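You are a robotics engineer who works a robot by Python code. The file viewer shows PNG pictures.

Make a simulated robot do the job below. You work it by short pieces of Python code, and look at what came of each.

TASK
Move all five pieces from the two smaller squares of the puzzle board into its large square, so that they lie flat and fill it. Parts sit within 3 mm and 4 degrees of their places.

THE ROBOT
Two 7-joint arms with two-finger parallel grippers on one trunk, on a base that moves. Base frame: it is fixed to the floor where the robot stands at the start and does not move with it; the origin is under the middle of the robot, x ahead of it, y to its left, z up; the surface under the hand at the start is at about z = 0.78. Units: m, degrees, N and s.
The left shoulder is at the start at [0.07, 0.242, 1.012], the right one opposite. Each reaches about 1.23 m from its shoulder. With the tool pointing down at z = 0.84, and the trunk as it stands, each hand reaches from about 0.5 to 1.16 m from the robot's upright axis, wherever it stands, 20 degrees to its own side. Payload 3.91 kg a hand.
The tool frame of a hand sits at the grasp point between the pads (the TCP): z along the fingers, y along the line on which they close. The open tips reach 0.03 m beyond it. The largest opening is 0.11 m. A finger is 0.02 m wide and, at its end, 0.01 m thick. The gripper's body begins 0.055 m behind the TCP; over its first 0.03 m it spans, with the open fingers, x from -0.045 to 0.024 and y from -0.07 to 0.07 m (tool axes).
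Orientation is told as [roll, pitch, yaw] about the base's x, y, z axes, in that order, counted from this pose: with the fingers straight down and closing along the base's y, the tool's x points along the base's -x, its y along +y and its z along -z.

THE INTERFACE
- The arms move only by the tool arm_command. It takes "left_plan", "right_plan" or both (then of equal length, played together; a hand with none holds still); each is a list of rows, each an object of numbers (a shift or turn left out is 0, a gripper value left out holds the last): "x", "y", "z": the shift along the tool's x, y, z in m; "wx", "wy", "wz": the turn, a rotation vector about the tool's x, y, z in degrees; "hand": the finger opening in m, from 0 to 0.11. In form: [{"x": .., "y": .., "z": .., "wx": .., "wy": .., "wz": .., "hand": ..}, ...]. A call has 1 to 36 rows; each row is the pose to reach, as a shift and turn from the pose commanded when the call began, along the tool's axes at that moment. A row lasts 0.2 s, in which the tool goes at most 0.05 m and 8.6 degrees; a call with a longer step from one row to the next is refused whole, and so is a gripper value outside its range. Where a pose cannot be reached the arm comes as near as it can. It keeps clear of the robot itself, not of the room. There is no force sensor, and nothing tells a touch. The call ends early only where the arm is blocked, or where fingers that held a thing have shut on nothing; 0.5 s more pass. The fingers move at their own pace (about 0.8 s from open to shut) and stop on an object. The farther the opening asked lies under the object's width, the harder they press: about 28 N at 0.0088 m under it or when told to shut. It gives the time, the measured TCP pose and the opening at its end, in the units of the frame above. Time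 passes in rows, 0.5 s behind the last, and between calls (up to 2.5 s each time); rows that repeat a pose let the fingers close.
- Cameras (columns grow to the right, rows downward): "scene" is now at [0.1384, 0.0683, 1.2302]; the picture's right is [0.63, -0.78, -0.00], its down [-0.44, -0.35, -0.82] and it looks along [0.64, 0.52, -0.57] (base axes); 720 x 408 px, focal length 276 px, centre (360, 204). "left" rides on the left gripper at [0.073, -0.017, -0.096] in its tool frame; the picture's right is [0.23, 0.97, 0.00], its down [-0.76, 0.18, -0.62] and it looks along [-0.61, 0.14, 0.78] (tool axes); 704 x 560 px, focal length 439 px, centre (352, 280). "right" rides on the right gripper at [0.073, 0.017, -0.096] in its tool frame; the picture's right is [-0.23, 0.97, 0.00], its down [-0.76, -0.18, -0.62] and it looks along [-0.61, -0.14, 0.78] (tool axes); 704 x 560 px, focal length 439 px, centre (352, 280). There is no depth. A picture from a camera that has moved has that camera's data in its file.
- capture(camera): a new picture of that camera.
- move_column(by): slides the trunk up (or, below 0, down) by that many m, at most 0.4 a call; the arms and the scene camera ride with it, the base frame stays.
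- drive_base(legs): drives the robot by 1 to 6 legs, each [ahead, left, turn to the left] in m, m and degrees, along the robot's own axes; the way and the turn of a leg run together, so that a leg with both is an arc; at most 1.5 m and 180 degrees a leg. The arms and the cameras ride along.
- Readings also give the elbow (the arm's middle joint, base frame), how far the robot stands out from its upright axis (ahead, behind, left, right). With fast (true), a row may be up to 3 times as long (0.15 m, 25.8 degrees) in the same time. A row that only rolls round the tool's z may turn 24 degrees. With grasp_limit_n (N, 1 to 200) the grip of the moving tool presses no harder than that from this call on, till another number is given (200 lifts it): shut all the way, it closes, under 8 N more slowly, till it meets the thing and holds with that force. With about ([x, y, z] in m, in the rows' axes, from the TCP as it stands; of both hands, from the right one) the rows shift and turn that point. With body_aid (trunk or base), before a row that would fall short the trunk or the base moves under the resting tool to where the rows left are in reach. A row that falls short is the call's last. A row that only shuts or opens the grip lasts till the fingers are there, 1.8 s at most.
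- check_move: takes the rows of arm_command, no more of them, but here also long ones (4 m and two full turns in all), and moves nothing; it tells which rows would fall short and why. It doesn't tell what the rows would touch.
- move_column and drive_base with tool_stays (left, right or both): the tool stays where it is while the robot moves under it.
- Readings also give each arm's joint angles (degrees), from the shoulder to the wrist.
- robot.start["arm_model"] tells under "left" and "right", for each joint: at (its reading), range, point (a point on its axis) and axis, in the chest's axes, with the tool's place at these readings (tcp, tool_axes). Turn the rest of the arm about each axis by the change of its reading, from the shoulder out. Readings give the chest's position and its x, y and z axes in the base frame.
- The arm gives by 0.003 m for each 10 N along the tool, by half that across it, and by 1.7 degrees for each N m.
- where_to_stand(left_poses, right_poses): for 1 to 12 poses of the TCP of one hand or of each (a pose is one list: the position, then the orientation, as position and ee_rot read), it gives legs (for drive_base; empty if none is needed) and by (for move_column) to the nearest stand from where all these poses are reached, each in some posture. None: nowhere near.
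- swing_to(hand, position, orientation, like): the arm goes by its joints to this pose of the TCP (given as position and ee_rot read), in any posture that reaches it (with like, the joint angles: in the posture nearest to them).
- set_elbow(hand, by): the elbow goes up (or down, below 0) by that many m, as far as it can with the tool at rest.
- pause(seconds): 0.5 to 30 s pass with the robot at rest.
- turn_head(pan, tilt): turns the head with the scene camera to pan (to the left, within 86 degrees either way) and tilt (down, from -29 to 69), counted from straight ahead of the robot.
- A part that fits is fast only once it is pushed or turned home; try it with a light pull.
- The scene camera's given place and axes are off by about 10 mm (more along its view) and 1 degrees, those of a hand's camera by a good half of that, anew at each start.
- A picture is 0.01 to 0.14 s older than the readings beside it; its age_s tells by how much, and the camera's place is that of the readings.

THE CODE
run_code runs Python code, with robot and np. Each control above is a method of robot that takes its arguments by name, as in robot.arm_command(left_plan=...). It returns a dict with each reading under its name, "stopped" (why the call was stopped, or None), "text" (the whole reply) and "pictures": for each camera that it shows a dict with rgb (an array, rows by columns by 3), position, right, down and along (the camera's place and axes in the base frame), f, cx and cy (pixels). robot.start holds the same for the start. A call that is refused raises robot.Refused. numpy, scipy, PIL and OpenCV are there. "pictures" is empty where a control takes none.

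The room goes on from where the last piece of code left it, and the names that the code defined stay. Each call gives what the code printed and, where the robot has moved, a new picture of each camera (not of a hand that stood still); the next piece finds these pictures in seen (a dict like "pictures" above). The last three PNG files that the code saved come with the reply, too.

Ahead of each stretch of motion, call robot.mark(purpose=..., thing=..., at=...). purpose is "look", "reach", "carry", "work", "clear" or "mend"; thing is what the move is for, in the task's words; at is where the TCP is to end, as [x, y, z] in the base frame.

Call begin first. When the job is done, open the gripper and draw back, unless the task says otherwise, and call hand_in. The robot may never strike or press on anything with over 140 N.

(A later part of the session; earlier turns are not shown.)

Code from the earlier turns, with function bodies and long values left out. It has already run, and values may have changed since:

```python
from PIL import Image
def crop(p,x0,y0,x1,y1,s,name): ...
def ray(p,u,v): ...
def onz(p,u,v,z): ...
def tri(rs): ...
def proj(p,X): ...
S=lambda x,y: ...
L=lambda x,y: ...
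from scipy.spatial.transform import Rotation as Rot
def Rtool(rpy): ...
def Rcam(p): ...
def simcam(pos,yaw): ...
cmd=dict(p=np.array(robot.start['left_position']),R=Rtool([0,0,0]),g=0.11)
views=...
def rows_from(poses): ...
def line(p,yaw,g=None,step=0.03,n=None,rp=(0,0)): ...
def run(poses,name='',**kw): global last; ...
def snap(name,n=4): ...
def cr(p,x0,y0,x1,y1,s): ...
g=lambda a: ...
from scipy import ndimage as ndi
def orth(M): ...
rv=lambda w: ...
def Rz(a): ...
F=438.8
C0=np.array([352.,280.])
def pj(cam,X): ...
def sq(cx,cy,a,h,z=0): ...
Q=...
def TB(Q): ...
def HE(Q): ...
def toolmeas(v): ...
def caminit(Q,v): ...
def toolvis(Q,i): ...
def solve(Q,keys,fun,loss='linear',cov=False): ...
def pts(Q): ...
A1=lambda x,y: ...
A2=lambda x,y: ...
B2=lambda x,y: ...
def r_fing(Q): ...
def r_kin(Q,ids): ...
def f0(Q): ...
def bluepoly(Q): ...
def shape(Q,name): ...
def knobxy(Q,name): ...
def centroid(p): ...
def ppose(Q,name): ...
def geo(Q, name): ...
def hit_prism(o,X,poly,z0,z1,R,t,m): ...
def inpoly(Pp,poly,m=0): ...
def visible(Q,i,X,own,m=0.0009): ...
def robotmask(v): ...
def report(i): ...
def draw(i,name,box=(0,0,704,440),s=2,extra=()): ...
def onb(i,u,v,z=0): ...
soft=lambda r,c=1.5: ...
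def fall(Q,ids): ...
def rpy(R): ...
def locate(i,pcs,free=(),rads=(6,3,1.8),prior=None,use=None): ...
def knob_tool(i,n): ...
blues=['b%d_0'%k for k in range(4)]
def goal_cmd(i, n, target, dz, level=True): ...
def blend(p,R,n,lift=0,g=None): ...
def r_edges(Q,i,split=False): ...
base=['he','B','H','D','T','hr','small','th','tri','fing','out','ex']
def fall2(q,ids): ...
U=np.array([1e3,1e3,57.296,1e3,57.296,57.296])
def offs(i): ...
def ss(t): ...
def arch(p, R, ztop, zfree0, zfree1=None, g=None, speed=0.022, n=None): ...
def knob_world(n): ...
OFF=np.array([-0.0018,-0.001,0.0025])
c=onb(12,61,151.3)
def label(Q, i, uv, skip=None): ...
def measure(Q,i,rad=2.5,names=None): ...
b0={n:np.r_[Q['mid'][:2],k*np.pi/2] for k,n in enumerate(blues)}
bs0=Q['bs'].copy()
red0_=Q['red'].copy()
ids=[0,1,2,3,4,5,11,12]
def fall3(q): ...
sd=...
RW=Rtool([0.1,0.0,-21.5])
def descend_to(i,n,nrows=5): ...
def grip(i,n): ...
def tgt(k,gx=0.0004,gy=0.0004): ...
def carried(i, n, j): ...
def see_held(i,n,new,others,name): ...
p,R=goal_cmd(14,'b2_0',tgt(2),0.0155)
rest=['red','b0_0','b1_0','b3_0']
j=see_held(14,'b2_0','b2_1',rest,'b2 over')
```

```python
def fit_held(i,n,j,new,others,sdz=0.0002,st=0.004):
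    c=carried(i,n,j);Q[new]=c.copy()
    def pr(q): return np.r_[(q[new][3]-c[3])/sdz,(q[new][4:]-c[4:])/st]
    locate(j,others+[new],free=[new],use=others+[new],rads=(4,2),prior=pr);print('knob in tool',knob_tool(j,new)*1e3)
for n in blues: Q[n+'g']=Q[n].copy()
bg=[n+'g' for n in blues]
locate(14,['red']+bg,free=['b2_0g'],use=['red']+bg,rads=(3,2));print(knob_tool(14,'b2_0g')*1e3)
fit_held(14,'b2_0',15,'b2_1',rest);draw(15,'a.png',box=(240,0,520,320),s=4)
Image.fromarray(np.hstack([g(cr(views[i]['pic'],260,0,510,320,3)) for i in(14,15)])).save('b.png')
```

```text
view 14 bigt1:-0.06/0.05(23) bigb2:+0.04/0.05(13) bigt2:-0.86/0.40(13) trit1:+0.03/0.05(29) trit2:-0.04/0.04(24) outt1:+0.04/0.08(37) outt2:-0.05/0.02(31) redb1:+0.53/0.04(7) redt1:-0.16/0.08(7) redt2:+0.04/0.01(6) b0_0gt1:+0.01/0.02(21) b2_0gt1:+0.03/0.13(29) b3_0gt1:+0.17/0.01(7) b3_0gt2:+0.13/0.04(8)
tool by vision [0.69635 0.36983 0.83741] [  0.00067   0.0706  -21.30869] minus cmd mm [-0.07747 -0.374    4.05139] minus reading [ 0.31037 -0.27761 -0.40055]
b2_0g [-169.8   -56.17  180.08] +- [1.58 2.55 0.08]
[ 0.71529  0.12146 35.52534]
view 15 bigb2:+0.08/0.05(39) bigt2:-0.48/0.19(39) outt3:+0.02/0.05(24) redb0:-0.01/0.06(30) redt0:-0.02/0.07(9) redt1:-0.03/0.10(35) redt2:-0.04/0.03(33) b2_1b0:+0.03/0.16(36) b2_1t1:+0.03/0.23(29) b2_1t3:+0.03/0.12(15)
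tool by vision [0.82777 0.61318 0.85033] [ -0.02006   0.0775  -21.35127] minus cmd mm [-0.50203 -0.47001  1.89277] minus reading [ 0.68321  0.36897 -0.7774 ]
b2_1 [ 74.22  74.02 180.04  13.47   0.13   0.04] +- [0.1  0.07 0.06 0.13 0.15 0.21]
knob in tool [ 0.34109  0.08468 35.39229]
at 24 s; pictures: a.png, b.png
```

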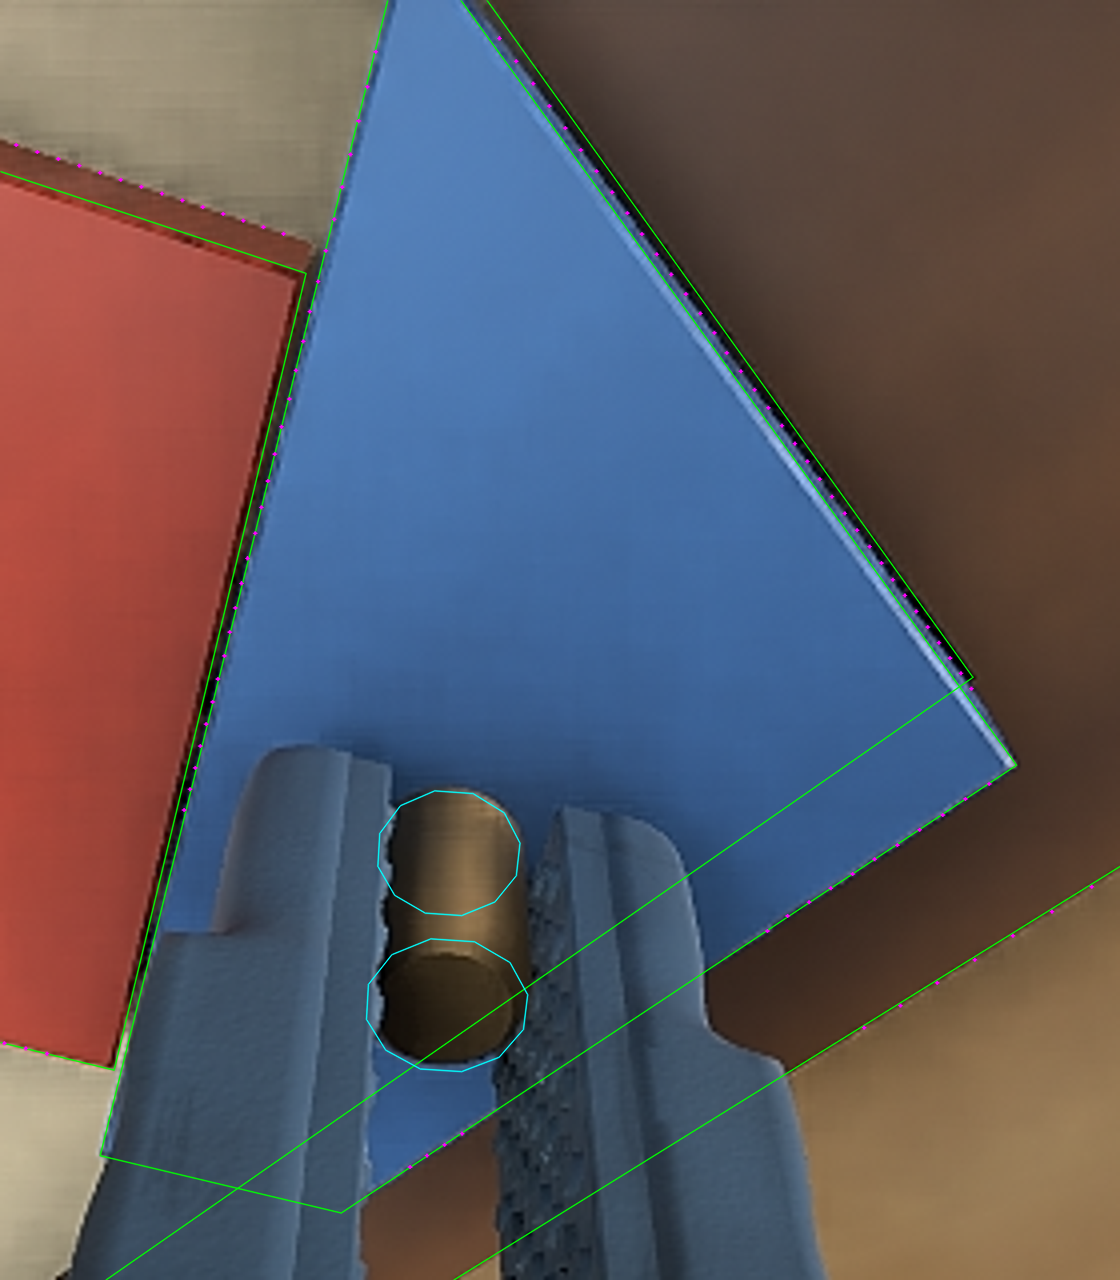

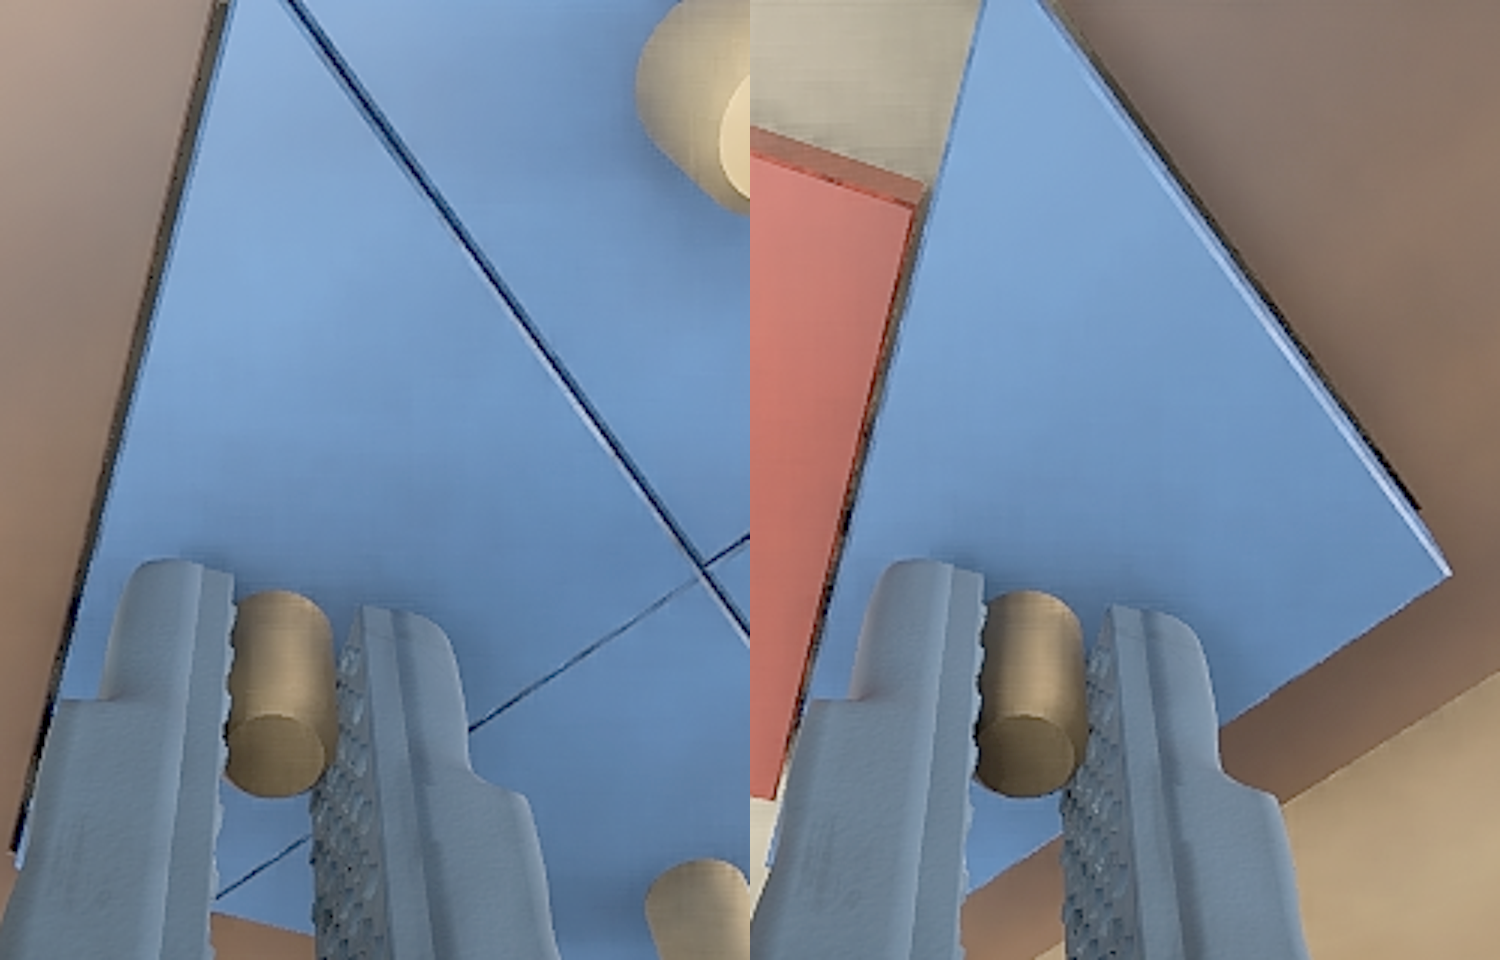

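```python
def step_down(j,n,k,dz,new,others,nrows=3,T=None,ref=None):
    T=tgt(k) if T is None else T
    T=T.copy()
    if abs(T[2]-Q[n][2])<0.002:
        kk=np.r_[Q['bk'],0];T[:2]+=(Rz(T[2])@kk-Rz(Q[n][2])@kk)[:2];T[2]=Q[n][2]
    p,R=goal_cmd(j,n,T,dz,level=False);print('delta',(p-cmd['p'])*1e3,rpy(R))
    run(blend(p,R,nrows),new);v=snap(new);j2=len(views)-1;Q['c%d'%j2]=caminit(Q,v);Q[new]=carried(j,n,j2)
    locate(j2,others+[new],use=others,rads=(7,3));print('rigid',carried(j,n,j2)*U)
    fit_held(j,n,j2,new,others);return j2
j=step_down(15,'b2_1',2,0.005,'b2_2',rest,nrows=4,T=tgt(2,.00045,.00045));draw(j,'a.png')
```

```text
delta [-0.2563  -0.4336  -8.47281] [  0.09999   0.00004 -21.47547]
b2_2 stopped None t 25.4 pos [0.8266, 0.6122, 0.8408] cmd [0.82801 0.61322 0.83997] rot [0.0, 0.1, -21.3] gap 0.0118
view 16 [0.8266 0.6122 0.8408] [  0.    0.1 -21.3] cam in tool [ 0.07194 -0.01714 -0.09597] [-0.04783 -0.1517  -0.08993]
view 16 bigb2:-0.10/0.04(38) bigt2:-0.83/0.24(37) outt3:+0.17/0.62(26) redb0:-0.04/0.07(35) redt0:+0.27/0.87(38) redt1:+0.16/0.34(37) redt2:+0.14/0.02(34)
tool by vision [0.82667 0.6125  0.84105] [ -0.13276  -0.26821 -21.17638] minus cmd mm [-1.34371 -0.71263  1.08709] minus reading [-0.41026  0.56041  0.25675]
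rigid [ 72.90047  73.8688  180.21095   4.19186  -0.21351  -0.0691 ]
view 16 bigb2:-0.10/0.04(38) bigt2:-0.83/0.24(37) outt3:+0.16/0.46(23) redb0:-0.07/0.06(35) redt0:+0.24/0.07(37) redt1:+0.16/0.33(37) redt2:+0.16/0.02(34) b2_2t1:-0.00/0.20(29) b2_2t3:-0.01/0.15(14)
tool by vision [0.82667 0.6125  0.84108] [ -0.1186   -0.26404 -21.16809] minus cmd mm [-1.34809 -0.71976  1.11177] minus reading [-0.41464  0.55328  0.28143]
b2_2 [ 73.08  73.32 179.93   4.19  -0.44  -0.07] +- [0.15 0.28 0.08 0.2  0.17 0.23]
knob in tool [ 0.02559 -0.15417 35.41855]
at 25 s; pictures: scene, left, a.png
```

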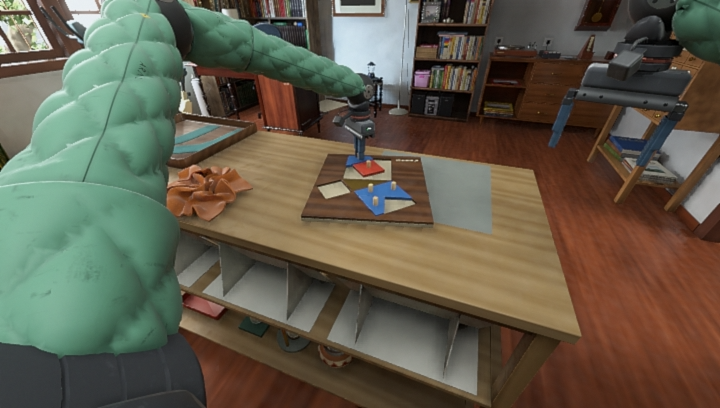

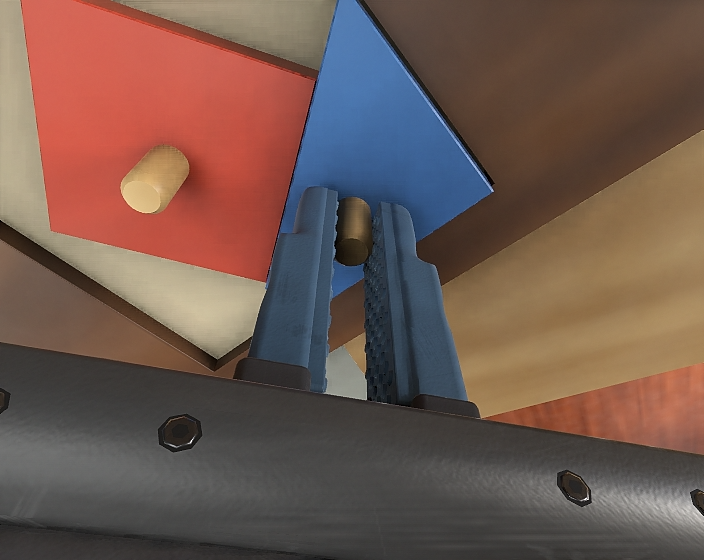

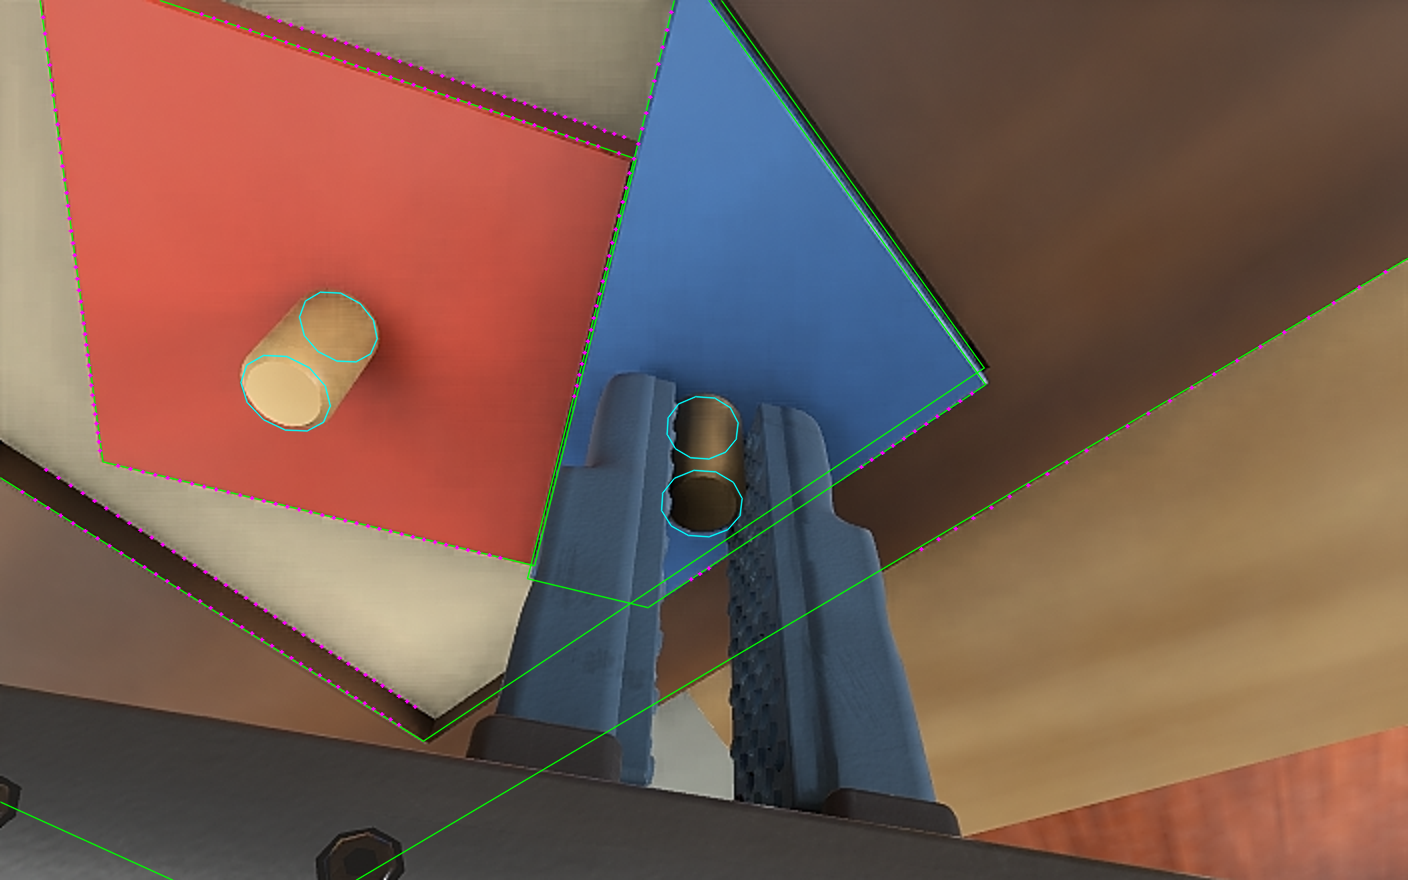

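```python
Q['redA']=Q['red'].copy();rest=['redA','b0_0','b1_0','b3_0']
locate(16,rest+['b2_2'],free=['redA'],use=rest,rads=(3,2));Q['b2_2']=carried(15,'b2_1',16);print(Q['b2_2']*U)
def step_down(j,n,T,dz,new,others,free,nrows=3):
    T=T.copy()
    if abs(T[2]-Q[n][2])<0.002:
        kk=np.r_[Q['bk'],0];T[:2]+=(Rz(T[2])@kk-Rz(Q[n][2])@kk)[:2];T[2]=Q[n][2]
    p,R=goal_cmd(j,n,T,dz,level=False);print('delta',(p-cmd['p'])*1e3,rpy(R));assert np.linalg.norm((p-cmd['p'])[:2])<0.003
    run(blend(p,R,nrows),new);v=snap(new);j2=len(views)-1;Q['c%d'%j2]=caminit(Q,v);Q[new]=carried(j,n,j2)
    locate(j2,others+[new],use=others,rads=(7,3));Q[new]=carried(j,n,j2)
    f0={m:Q[m].copy() for m in free}
    locate(j2,others+[new],free=free,use=others,rads=(3,2),prior=lambda q:np.concatenate([(q[m]-f0[m])/[.0004,.0004,.006] for m in free]));Q[new]=carried(j,n,j2);print('held',Q[new]*U)
    return j2
Q['redB']=Q['redA'].copy();rest=['redB','b0_0','b1_0','b3_0']
j=step_down(16,'b2_2',tgt(2,.0001,.0001),0.0,'b2_3',rest,['redB']);draw(j,'a.png')
```

```text
view 16 bigb2:+0.05/0.02(38) bigt2:-0.62/0.22(37) outt3:-0.01/0.04(26) redAb0:-0.02/0.06(35) redAt0:+0.06/0.05(37) redAt1:+0.01/0.10(37) redAt2:+0.00/0.02(35)
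tool by vision [0.82662 0.61153 0.84142] [ -0.00837   0.08431 -21.34524] minus cmd mm [-1.3924  -1.68312  1.4486 ] minus reading [-0.45895 -0.41009  0.61825]
redA [-0.63 -0.75 31.74] +- [0.15 0.08 0.07]
[ 72.36096  73.30347 180.04277   4.5538    0.14624   0.03323]
delta [ 0.99022  1.67941 -4.55668] [  0.09999   0.00004 -21.47547]
b2_3 stopped None t 26.4 pos [0.8272, 0.6137, 0.8379] cmd [0.829   0.6149  0.83541] rot [0.0, 0.1, -21.3] gap 0.0118
view 17 [0.8272 0.6137 0.8379] [  0.    0.1 -21.3] cam in tool [ 0.07181 -0.0172  -0.09447] [ 0.11588 -0.18726 -0.06044]
view 17 bigb2:+0.05/0.03(38) bigt2:-0.56/0.22(32) outt3:-0.03/0.05(25) redBb0:+0.04/0.07(35) redBt0:-0.00/1.16(37) redBt1:-0.01/0.09(34) redBt2:+0.01/0.03(37)
tool by vision [0.82797 0.61305 0.83705] [ -0.04003   0.11297 -21.33432] minus cmd mm [-1.03384 -1.84654  1.64258] minus reading [ 0.25219 -0.26519 -0.0937 ]
view 17 bigb2:+0.04/0.02(38) bigt2:-0.57/0.22(32) outt3:-0.02/0.05(25) redBb0:+0.00/0.06(35) redBt0:+0.01/0.07(37) redBt1:-0.00/0.09(34) redBt2:+0.01/0.02(37)
tool by vision [0.82801 0.61308 0.83701] [ -0.05391   0.10491 -21.34096] minus cmd mm [-0.9943  -1.81484  1.60302] minus reading [ 0.29173 -0.2335  -0.13326]
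redB [-0.58 -0.73 31.73] +- [0.14 0.08 0.07]
held [ 74.33508  73.82879 180.0471    0.15434   0.13682   0.08232]
at 26 s; pictures: scene, left, a.png
```

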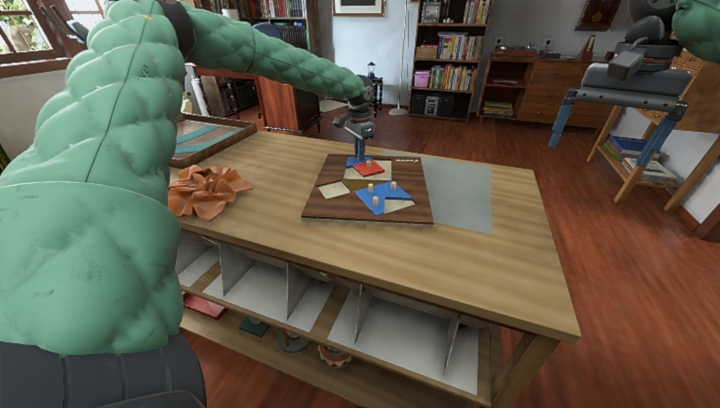

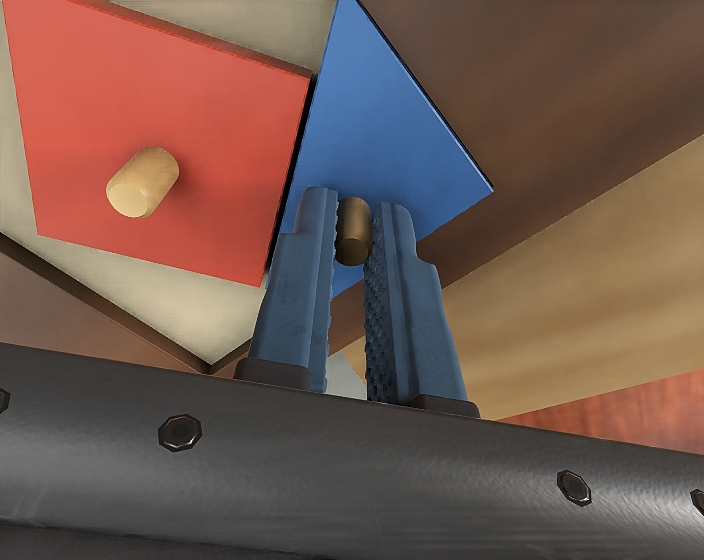

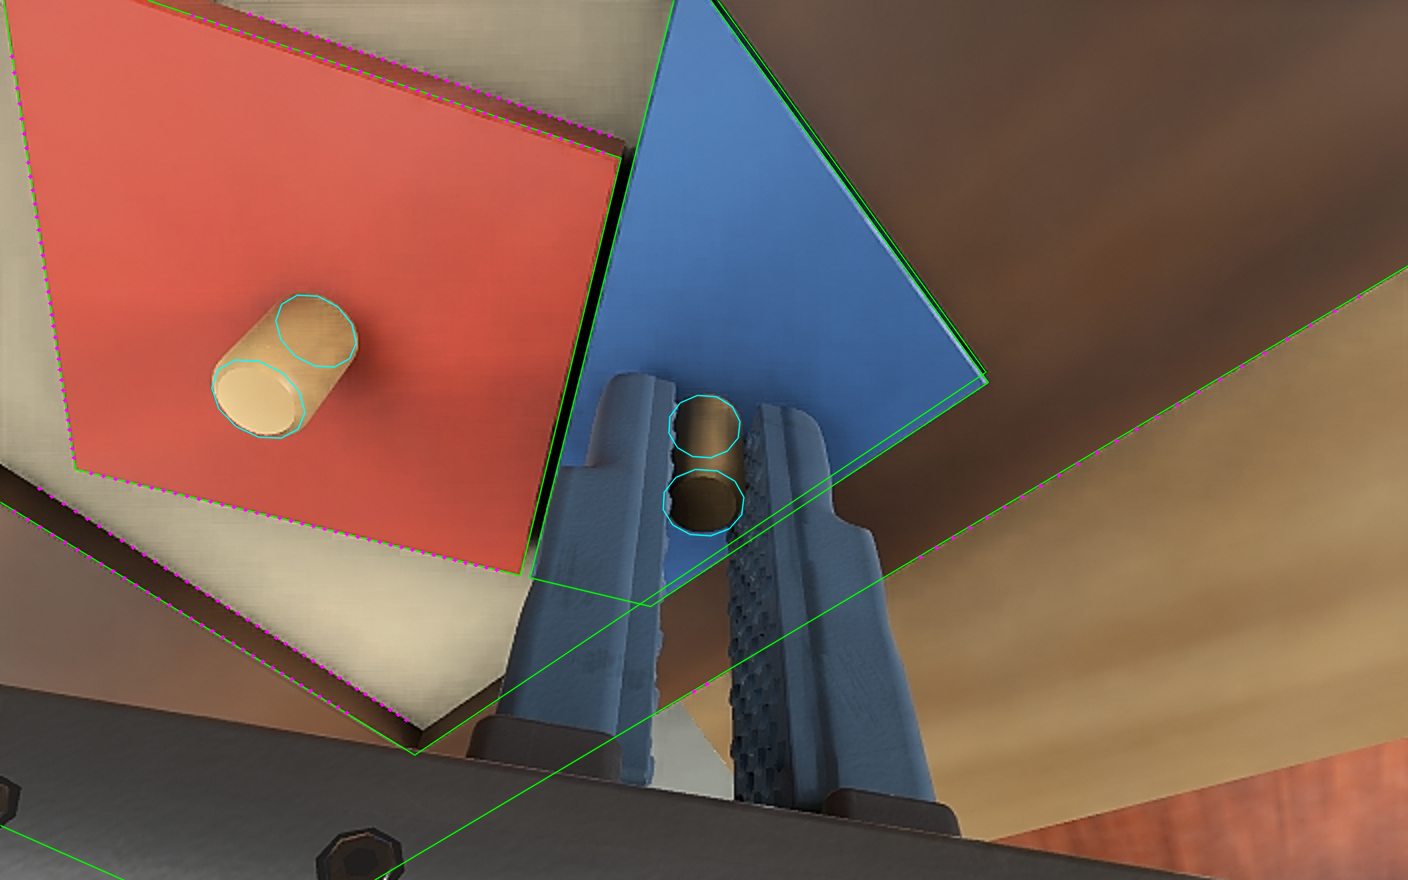

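```python
Q['b2']=Q['b2_3'][:3].copy()
def release_and_reach(thing0,thing1,n):
    robot.mark(purpose='clear',thing=thing0,at=[float(a) for a in last['left_position']])
    run([(cmd['p'],cmd['R'],0.034)],'release')
    k=knob_world(n)+[0,0,0.0345]
    robot.mark(purpose='reach',thing=thing1,at=[float(a) for a in k])
    run(arch(k-OFF,RW,0.882,0.856,0.858,speed=0.027),'at '+n);snap('at '+n);return len(views)-1
OFF=np.array([-0.001,-0.0005,0.0022])
i=release_and_reach('first blue piece','second blue piece','b1_0')
pcs=['redB','b2','b0_0','b1_0','b3_0']
locate(i,pcs,use=pcs+['mid'],rads=(7,4,2));print(knob_tool(i,'b1_0')*1e3);draw(i,'a.png')
```

```text
release stopped None t 27.1 pos [0.8284, 0.6136, 0.8382] cmd [0.829   0.6149  0.83541] rot [-0.1, 0.1, -21.4] gap 0.0341
at b1_0 stopped None t 30.4 pos [0.6466, 0.4145, 0.8364] cmd [0.64763 0.41418 0.83412] rot [-0.1, 0.1, -21.4] gap 0.0341
view 18 [0.6466 0.4145 0.8364] [ -0.1   0.1 -21.4] cam in tool [ 0.07235 -0.01825 -0.09684] [ 0.03567 -0.09733 -0.18559]
view 18 bigt1:-0.16/0.04(22) smallt1:+0.31/0.05(17) smallb2:+0.21/0.06(9) smallt2:-0.37/0.02(11) trit0:-0.09/0.07(13) trit1:-0.14/0.03(19) trit2:-0.02/0.03(23) outt1:+0.01/0.03(60) redBb0:+0.13/0.02(8) redBt0:-0.07/0.05(8) redBb1:+0.50/0.06(13) redBt1:-0.02/0.07(8) b0_0t1:+0.19/0.03(18) b0_0t2:-0.14/0.05(10) b1_0t1:-0.03/0.07(54) b1_0t2:+0.20/0.07(12) b1_0t3:-0.29/0.08(19) b3_0b0:+0.02/0.02(17) b3_0t0:-0.15/0.18(18) midt1:+0.01/0.02(4)
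tool by vision [0.64704 0.4132  0.83636] [ -0.09195   0.14376 -21.3322 ] minus cmd mm [-0.58809 -0.98102  2.23928] minus reading [ 0.3759  -0.60616 -0.44999]
[ 0.47201  0.35365 34.54005]
at 30 s; pictures: scene, left, a.png
```

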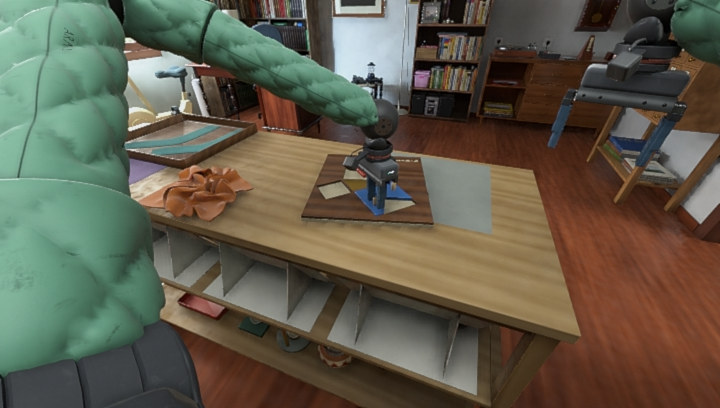

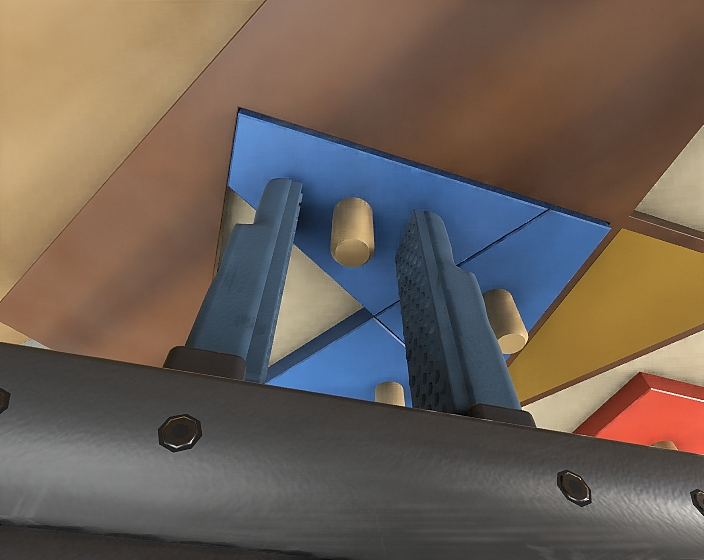

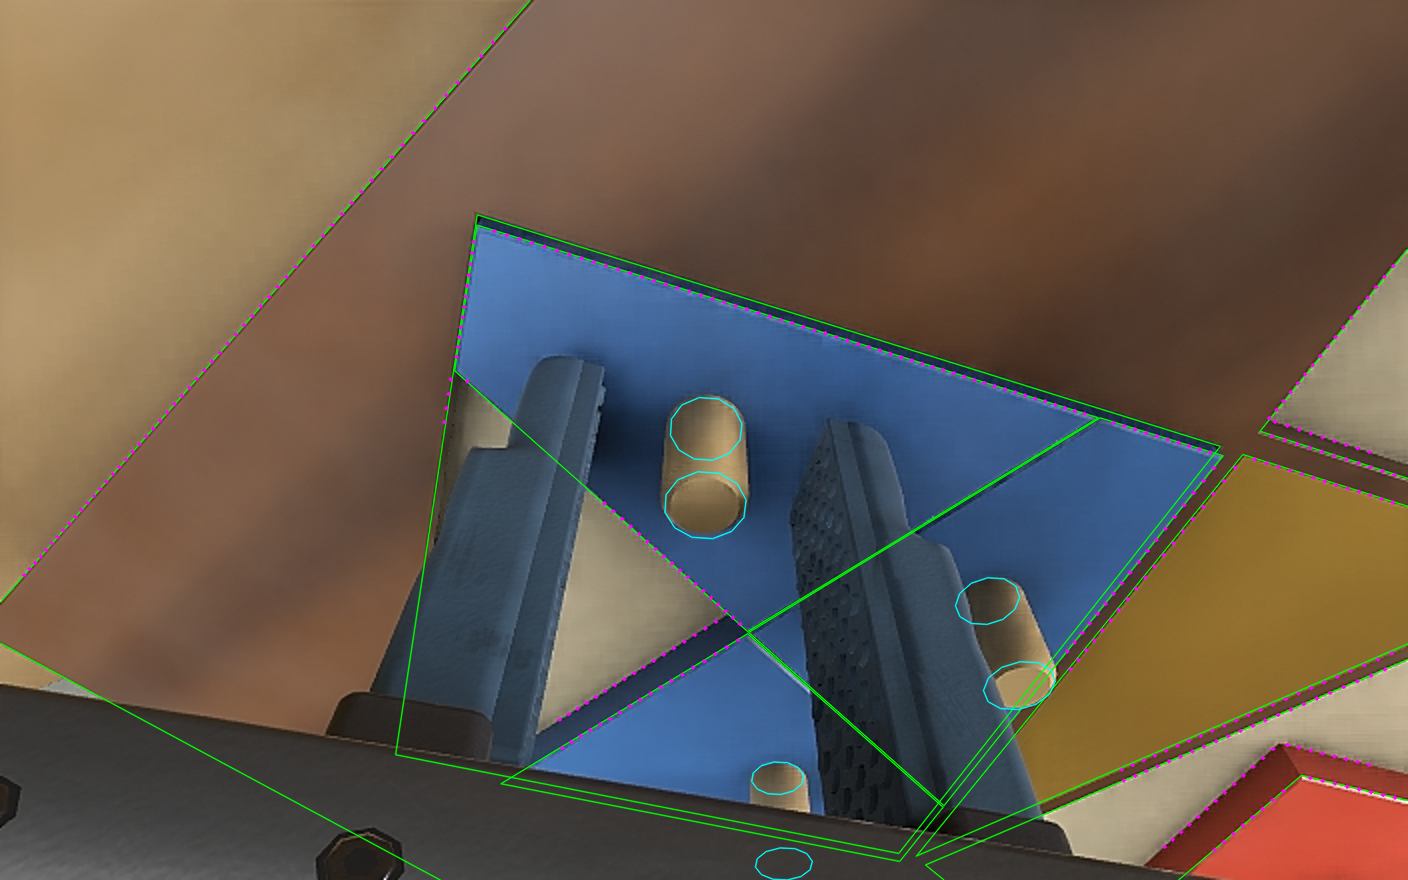

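```python
def loc_free(j,allp,use,free,rads=(3,2),s=(.0004,.0004,.006)):
    f0={m:Q[m].copy() for m in free}
    locate(j,allp,free=free,use=use,rads=rads,prior=lambda q:np.concatenate([(q[m]-f0[m])/s for m in free]))
def grip_and_carry(i,k,pcs,thing,T,dz=0.0145):
    n='b%d_0'%k;grip(i,n);snap('grip '+n);j=len(views)-1;Q['c%d'%j]=Q['c%d'%i].copy();ng='b%d_g'%k;Q[ng]=Q[n].copy()
    pg=[ng if m==n else m for m in pcs];loc_free(j,pg,pg+['mid'],[ng],rads=(6,3,2),s=(.001,.001,.01));print(knob_tool(j,ng)*1e3)
    assert 0.009<last['left_finger_gap']<0.014 and abs(knob_tool(j,ng)[1])<0.0015
    p,R=goal_cmd(j,ng,T,dz);p[2]+=offs(j)[2]-0.0018
    robot.mark(purpose='carry',thing=thing,at=[float(p[0]+offs(j)[0]),float(p[1]+offs(j)[1]),0.837])
    run(arch(p,R,0.892,0.862,0.866,speed=0.024),'over place')
    v=snap(n+' over');j2=len(views)-1;Q['c%d'%j2]=caminit(Q,v);new='b%d_1'%k;Q[new]=carried(j,ng,j2);others=[m for m in pcs if m!=n]
    locate(j2,others+[new],use=others+['mid'],rads=(7,3));Q[new]=carried(j,ng,j2)
    return j,j2,others
jg,jh,rest=grip_and_carry(18,1,pcs,'second blue piece',tgt(1,.0005,.0005))
loc_free(jh,rest+['b1_1'],rest+['mid'],['redB','b2']);print('rigid',carried(jg,'b1_g',jh)*U)
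fit_held(jg,'b1_g',jh,'b1_1',rest);draw(jh,'a.png')
```

```text
knob in tool [ 0.47201  0.35365 34.54005]
grip stopped None t 32.0 pos [0.6465, 0.4142, 0.8366] cmd [0.64763 0.41418 0.83412] rot [-0.1, 0.1, -21.4] gap 0.0119
view 19 [0.6465 0.4142 0.8366] [ -0.1   0.1 -21.4] cam in tool [ 0.07238 -0.01816 -0.09684] [ 0.05913 -0.14488 -0.16867]
view 19 bigt1:-0.15/0.04(31) smallt1:+0.32/0.03(17) smallb2:+0.17/0.07(9) smallt2:-0.36/0.02(11) trit0:-0.06/0.06(13) trit1:-0.14/0.03(23) trit2:-0.04/0.03(32) outt1:+0.14/0.08(62) redBb0:+0.16/0.01(7) redBt0:-0.02/0.02(7) redBb1:+0.52/0.04(13) redBt1:+0.03/0.05(7) b0_0t1:+0.16/0.06(19) b0_0t2:-0.17/0.04(10) b1_gt1:-0.08/0.04(54) b1_gt2:+0.08/0.06(12) b1_gt3:-0.32/0.13(11) b3_0b0:+0.02/0.02(2) b3_0t0:-0.14/0.03(2) midb1:-0.39/0.55(25) midt1:+0.20/0.18(33)
tool by vision [0.647   0.41294 0.83651] [ -0.1402    0.12336 -21.33875] minus cmd mm [-0.62414 -1.24255  2.38947] minus reading [ 0.42563 -0.59583 -0.51322]
b1_g [-170.75  -56.32   89.95] +- [0.05 0.07 0.06]
[ 0.61413  0.03378 34.68997]
over place stopped None t 35.6 pos [0.8591, 0.5353, 0.8527] cmd [0.86121 0.53446 0.84898] rot [-0.1, 0.1, -21.4] gap 0.0119
view 20 [0.8591 0.5353 0.8527] [ -0.1   0.1 -21.4] cam in tool [ 0.07094 -0.01716 -0.09485] [ 0.1898  -0.1722  -0.10552]
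view 20 bigb2:+0.14/0.06(28) bigt2:-0.07/0.10(30) outt2:+0.01/0.08(28) outt3:-0.11/0.04(32) redBt1:-0.19/0.08(14) redBt2:-0.36/0.15(20) redBt3:-0.08/0.24(30) b2t1:+0.24/0.08(30) b2t2:-0.05/0.13(10) b2t3:+0.23/0.12(31)
tool by vision [0.85994 0.53487 0.85175] [ -0.21614   0.04098 -21.45375] minus cmd mm [-1.26214  0.41557  2.77418] minus reading [-0.07043  0.11253 -0.36727]
view 20 bigb2:+0.03/0.02(28) bigt2:-0.16/0.13(30) outt2:+0.01/0.04(29) outt3:-0.01/0.05(32) redBt1:+0.02/0.08(14) redBt3:+0.05/0.24(30) b2t1:+0.01/0.07(30) b2t3:+0.00/0.09(33)
tool by vision [0.85983 0.535   0.85193] [ -0.21917   0.07344 -21.39946] minus cmd mm [-1.37822  0.54703  2.95179] minus reading [-0.18651  0.24398 -0.18966]
redB [-0.54 -0.7  31.74] +- [0.23 0.34 0.1 ]
b2 [ 74.47  73.69 180.01] +- [0.13 0.15 0.1 ]
rigid [ 74.03205 -71.98248  89.89078  15.65401  -0.08621   0.03594]
view 20 bigb2:+0.02/0.02(28) bigt2:-0.17/0.13(30) outt2:-0.01/0.05(29) outt3:-0.02/0.05(32) redBt1:-0.02/0.08(14) redBt3:+0.03/0.24(30) b2t1:+0.02/0.07(29) b2t3:-0.00/0.09(32) b1_1t0:-0.04/0.36(17) b1_1b1:+0.18/0.82(54) b1_1t1:-1.03/0.60(25) b1_1t2:-0.12/0.25(12) b1_1t3:+1.12/0.76(8)
tool by vision [0.85985 0.53499 0.85191] [ -0.2192    0.07158 -21.40511] minus cmd mm [-1.35846  0.53772  2.92658] minus reading [-0.16675  0.23468 -0.21487]
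b1_1 [ 73.12 -71.84  89.12  15.9   -0.11   0.12] +- [0.08 0.09 0.08 0.13 0.16 0.2 ]
knob in tool [ 1.52609 -0.05512 34.41918]
at 36 s; pictures: scene, left, a.png
```

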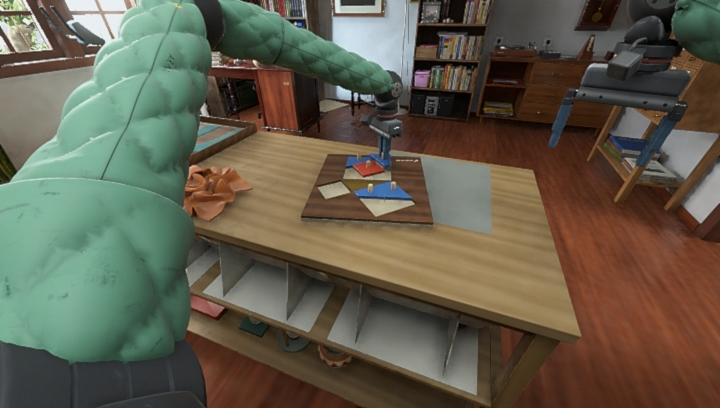

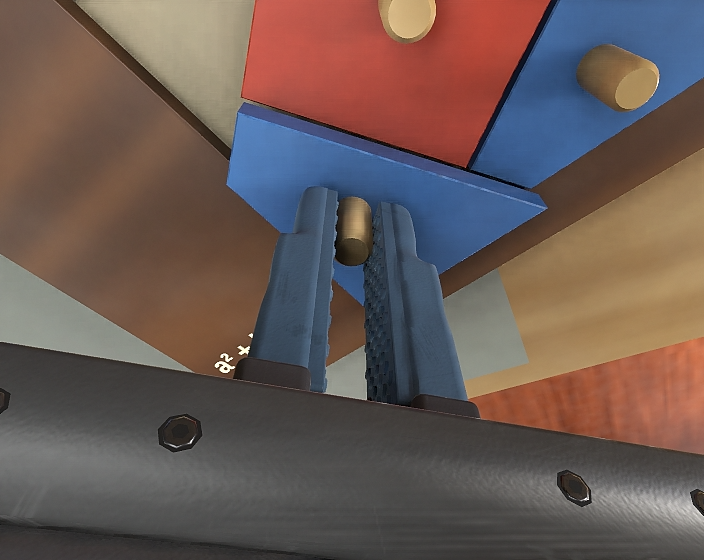

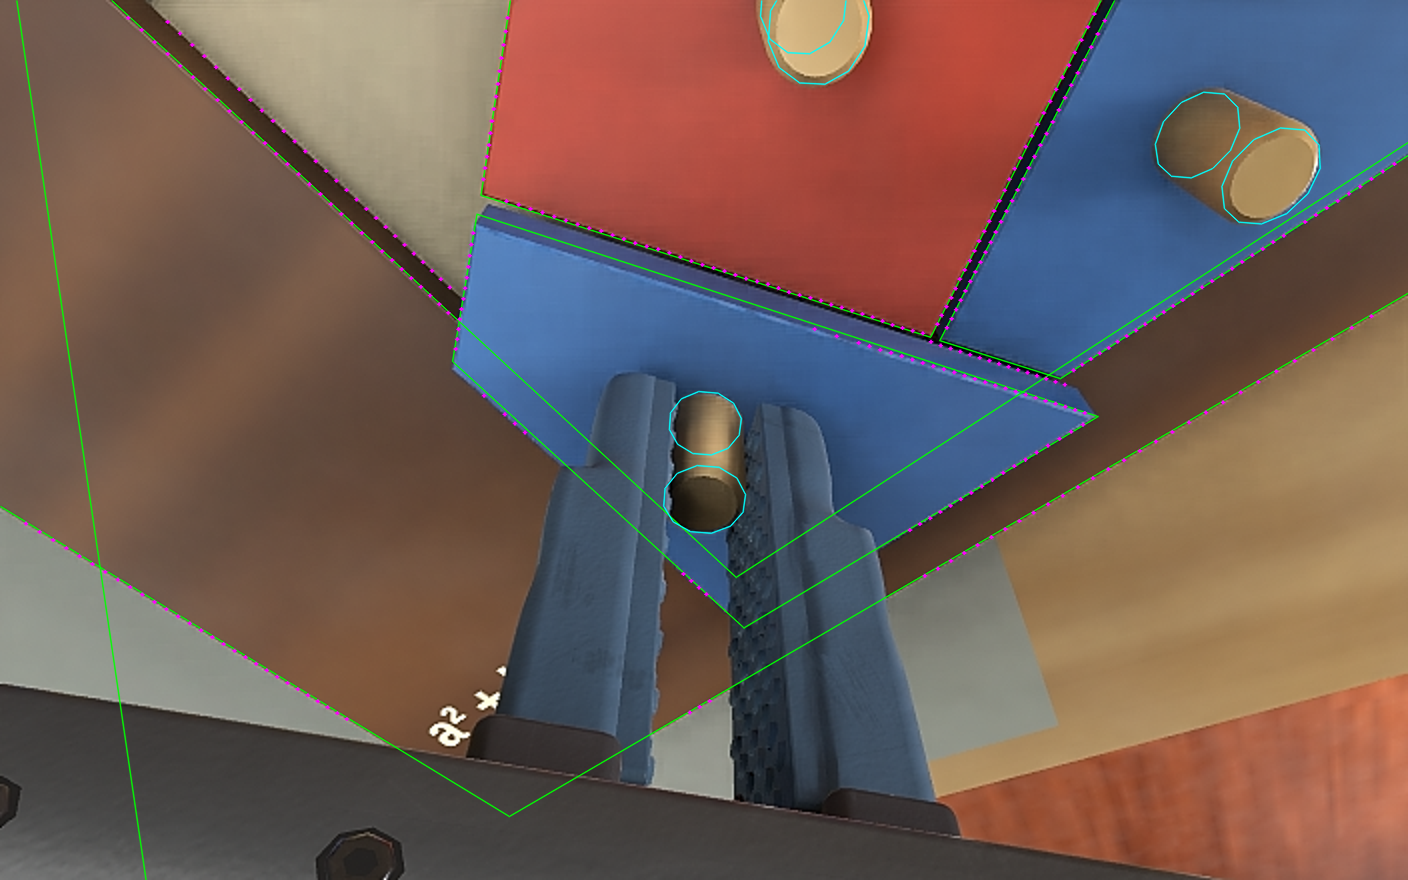

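```python
def fit_held(i,n,j,new,others,sdz=0.0002,st=0.004):
    c=carried(i,n,j);Q[new]=c.copy()
    def pr(q): return np.r_[(q[new][3]-c[3])/sdz,(q[new][4:]-c[4:])/st]
    locate(j,others+[new],free=[new],use=others+[new,'mid'],rads=(1.5,1.25),prior=pr);print('knob in tool',knob_tool(j,new)*1e3)
fit_held(jg,'b1_g',jh,'b1_1',rest);draw(jh,'a.png',box=(200,60,570,330),s=4)
def gaps(pose,others):
    q=dict(Q);q['bX']=np.array(pose[:3]);a=geo(q,'bX')[0][:,:2];H=Q['H'][0];o={'wx':H-np.abs(a[:,0]).max(),'wy':H-np.abs(a[:,1]).max()}
    for m in others:
        b=geo(Q,m)[0][:,:2];best=-9
        for p1,p2 in((a,b),(b,a)):
            e=np.roll(p1,-1,0)-p1;n=np.c_[e[:,1],-e[:,0]];n/=np.linalg.norm(n,axis=1)[:,None];best=max(best,((p2@n.T).min(0)-(n*p1).sum(1)).max())
        o[m]=best
    return {k:round(float(v)*1e3,2) for k,v in o.items()}
print(gaps(Q['b1_1'],['redB','b2']),gaps(tgt(1,.0003,.0005),['redB','b2']),gaps(Q['b2'],['redB']))
```

```text
view 20 bigb2:+0.02/0.02(28) bigt2:-0.18/0.13(30) outt2:+0.01/0.05(29) outt3:-0.00/0.05(32) redBt1:-0.01/0.08(14) redBt3:+0.02/0.20(30) b2t1:+0.03/0.07(29) b2t3:-0.00/0.09(32) b1_1t0:-0.04/0.14(17) b1_1b1:+0.49/0.26(32) b1_1t1:-0.29/0.07(54) b1_1t2:-0.05/0.11(12) b1_1t3:+0.14/0.10(11)
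tool by vision [0.85983 0.53499 0.85191] [ -0.21232   0.06085 -21.40182] minus cmd mm [-1.3708   0.53724  2.9304 ] minus reading [-0.17908  0.23419 -0.21104]
b1_1 [ 73.91 -71.81  89.9   15.81   0.15   0.35] +- [0.08 0.08 0.09 0.11 0.13 0.18]
knob in tool [ 0.78086  0.05395 34.50966]
{'wx': 0.21, 'wy': 2.44, 'redB': -1.63, 'b2': -1.57} {'wx': 0.5, 'wy': 0.3, 'redB': 0.22, 'b2': 0.14} {'wx': -0.24, 'wy': 0.56, 'redB': 1.77}
at 36 s; pictures: a.png
```

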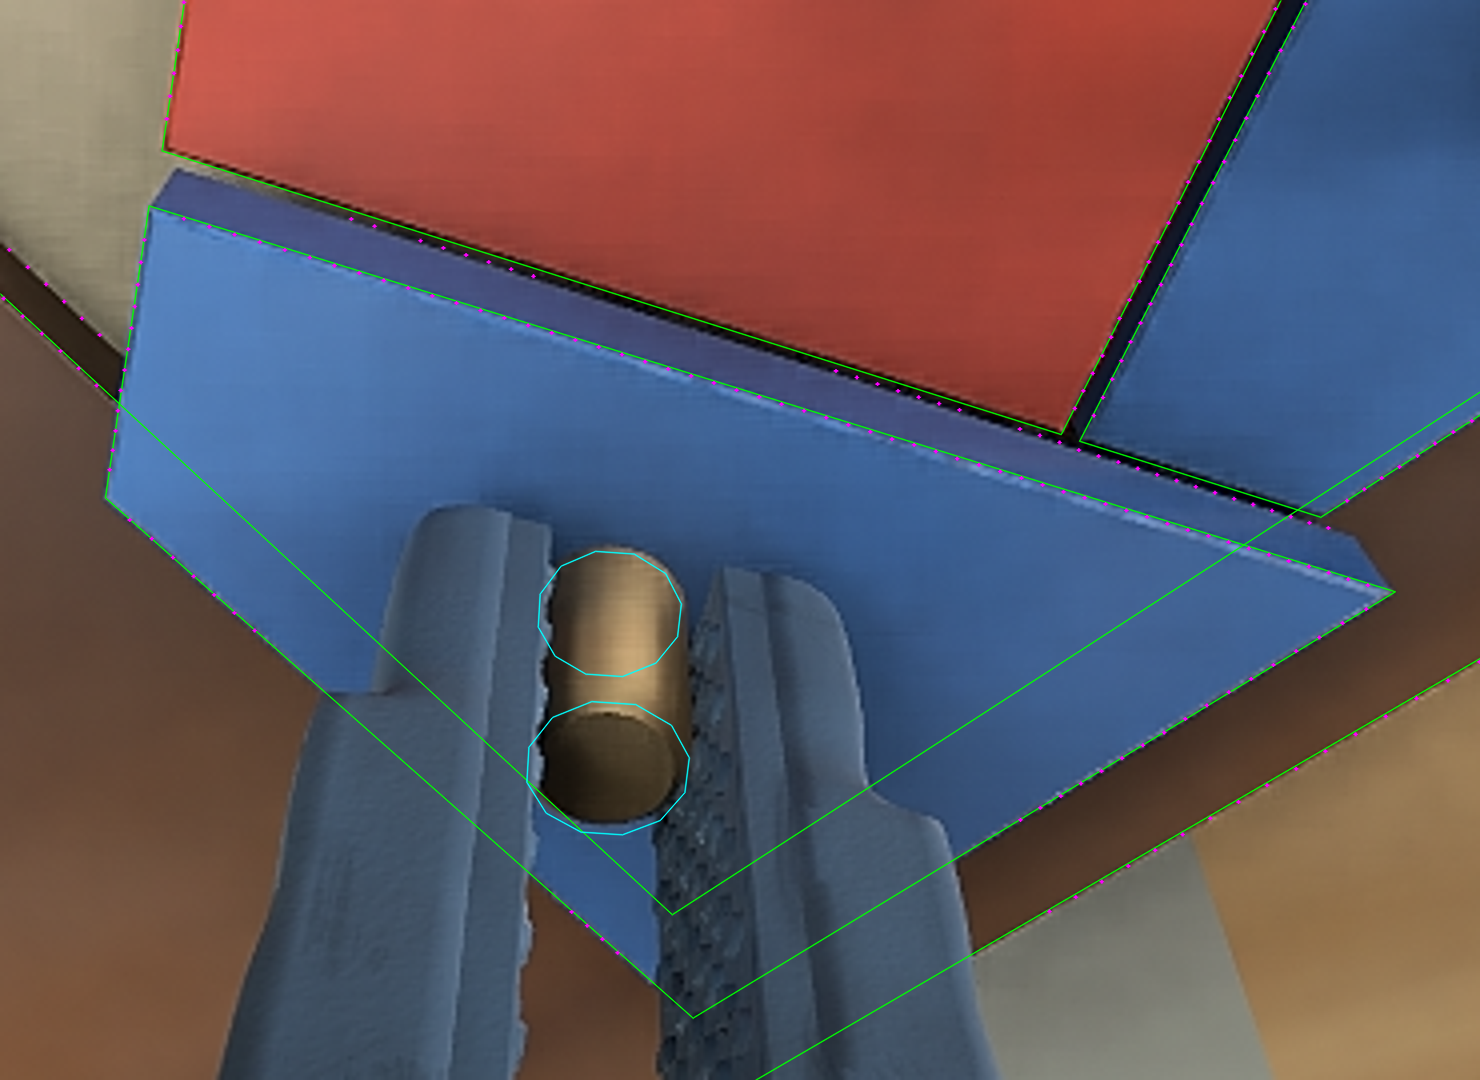

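```python
Q['b1_1'][:2]=(Q['b1_1'][:2]+carried(jg,'b1_g',jh)[:2])/2;Q['b1_1'][3:]=carried(jg,'b1_g',jh)[3:]
j=step_down(jh,'b1_1',tgt(1,.00025,.0003),0.010,'b1_2',rest,['redB','b2']);print(gaps(Q['b1_2'],['redB','b2']))
```

```text
delta [ 1.13484 -1.855   -5.62964] [  0.09998   0.00008 -21.45105]
b1_2 stopped None t 36.7 pos [0.8615, 0.5337, 0.8466] cmd [0.86234 0.5326  0.84335] rot [-0.1, 0.1, -21.4] gap 0.0119
view 21 [0.8615 0.5337 0.8466] [ -0.1   0.1 -21.4] cam in tool [ 0.07226 -0.01875 -0.09544] [ 0.1335  -0.18234 -0.07464]
view 21 bigb2:+0.16/0.08(29) bigt2:-0.04/0.08(30) outt2:-0.03/0.11(23) outt3:-0.01/0.07(32) redBt1:-0.19/0.06(14) redBt2:-0.10/0.11(40) redBt3:-0.08/0.17(30) b2t1:+0.21/0.36(30) b2t2:-0.07/0.19(10) b2t3:+0.12/0.09(26)
tool by vision [0.86164 0.53293 0.8455 ] [ -0.20911   0.09158 -21.44365] minus cmd mm [-0.69596  0.33087  2.14685] minus reading [ 0.11949  0.26236 -0.83157]
view 21 bigb2:+0.02/0.04(29) bigt2:-0.17/0.09(30) outt2:+0.00/0.08(23) outt3:-0.02/0.06(32) redBt1:+0.03/0.05(14) redBt3:+0.01/0.16(30) b2t1:+0.01/0.07(29) b2t3:-0.00/0.07(26)
tool by vision [0.86145 0.53303 0.84567] [ -0.20526   0.10142 -21.39008] minus cmd mm [-0.89176  0.42816  2.32231] minus reading [-0.0763   0.35965 -0.6561 ]
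redB [-0.52 -0.69 31.7 ] +- [0.23 0.34 0.1 ]
b2 [ 74.49  73.65 179.98] +- [0.14 0.15 0.11]
held [ 74.23553 -74.38677  89.90767   9.39236  -0.05534   0.04064]
{'wx': -0.11, 'wy': -0.14, 'redB': 0.78, 'b2': 0.78}
at 37 s; pictures: scene, left
```

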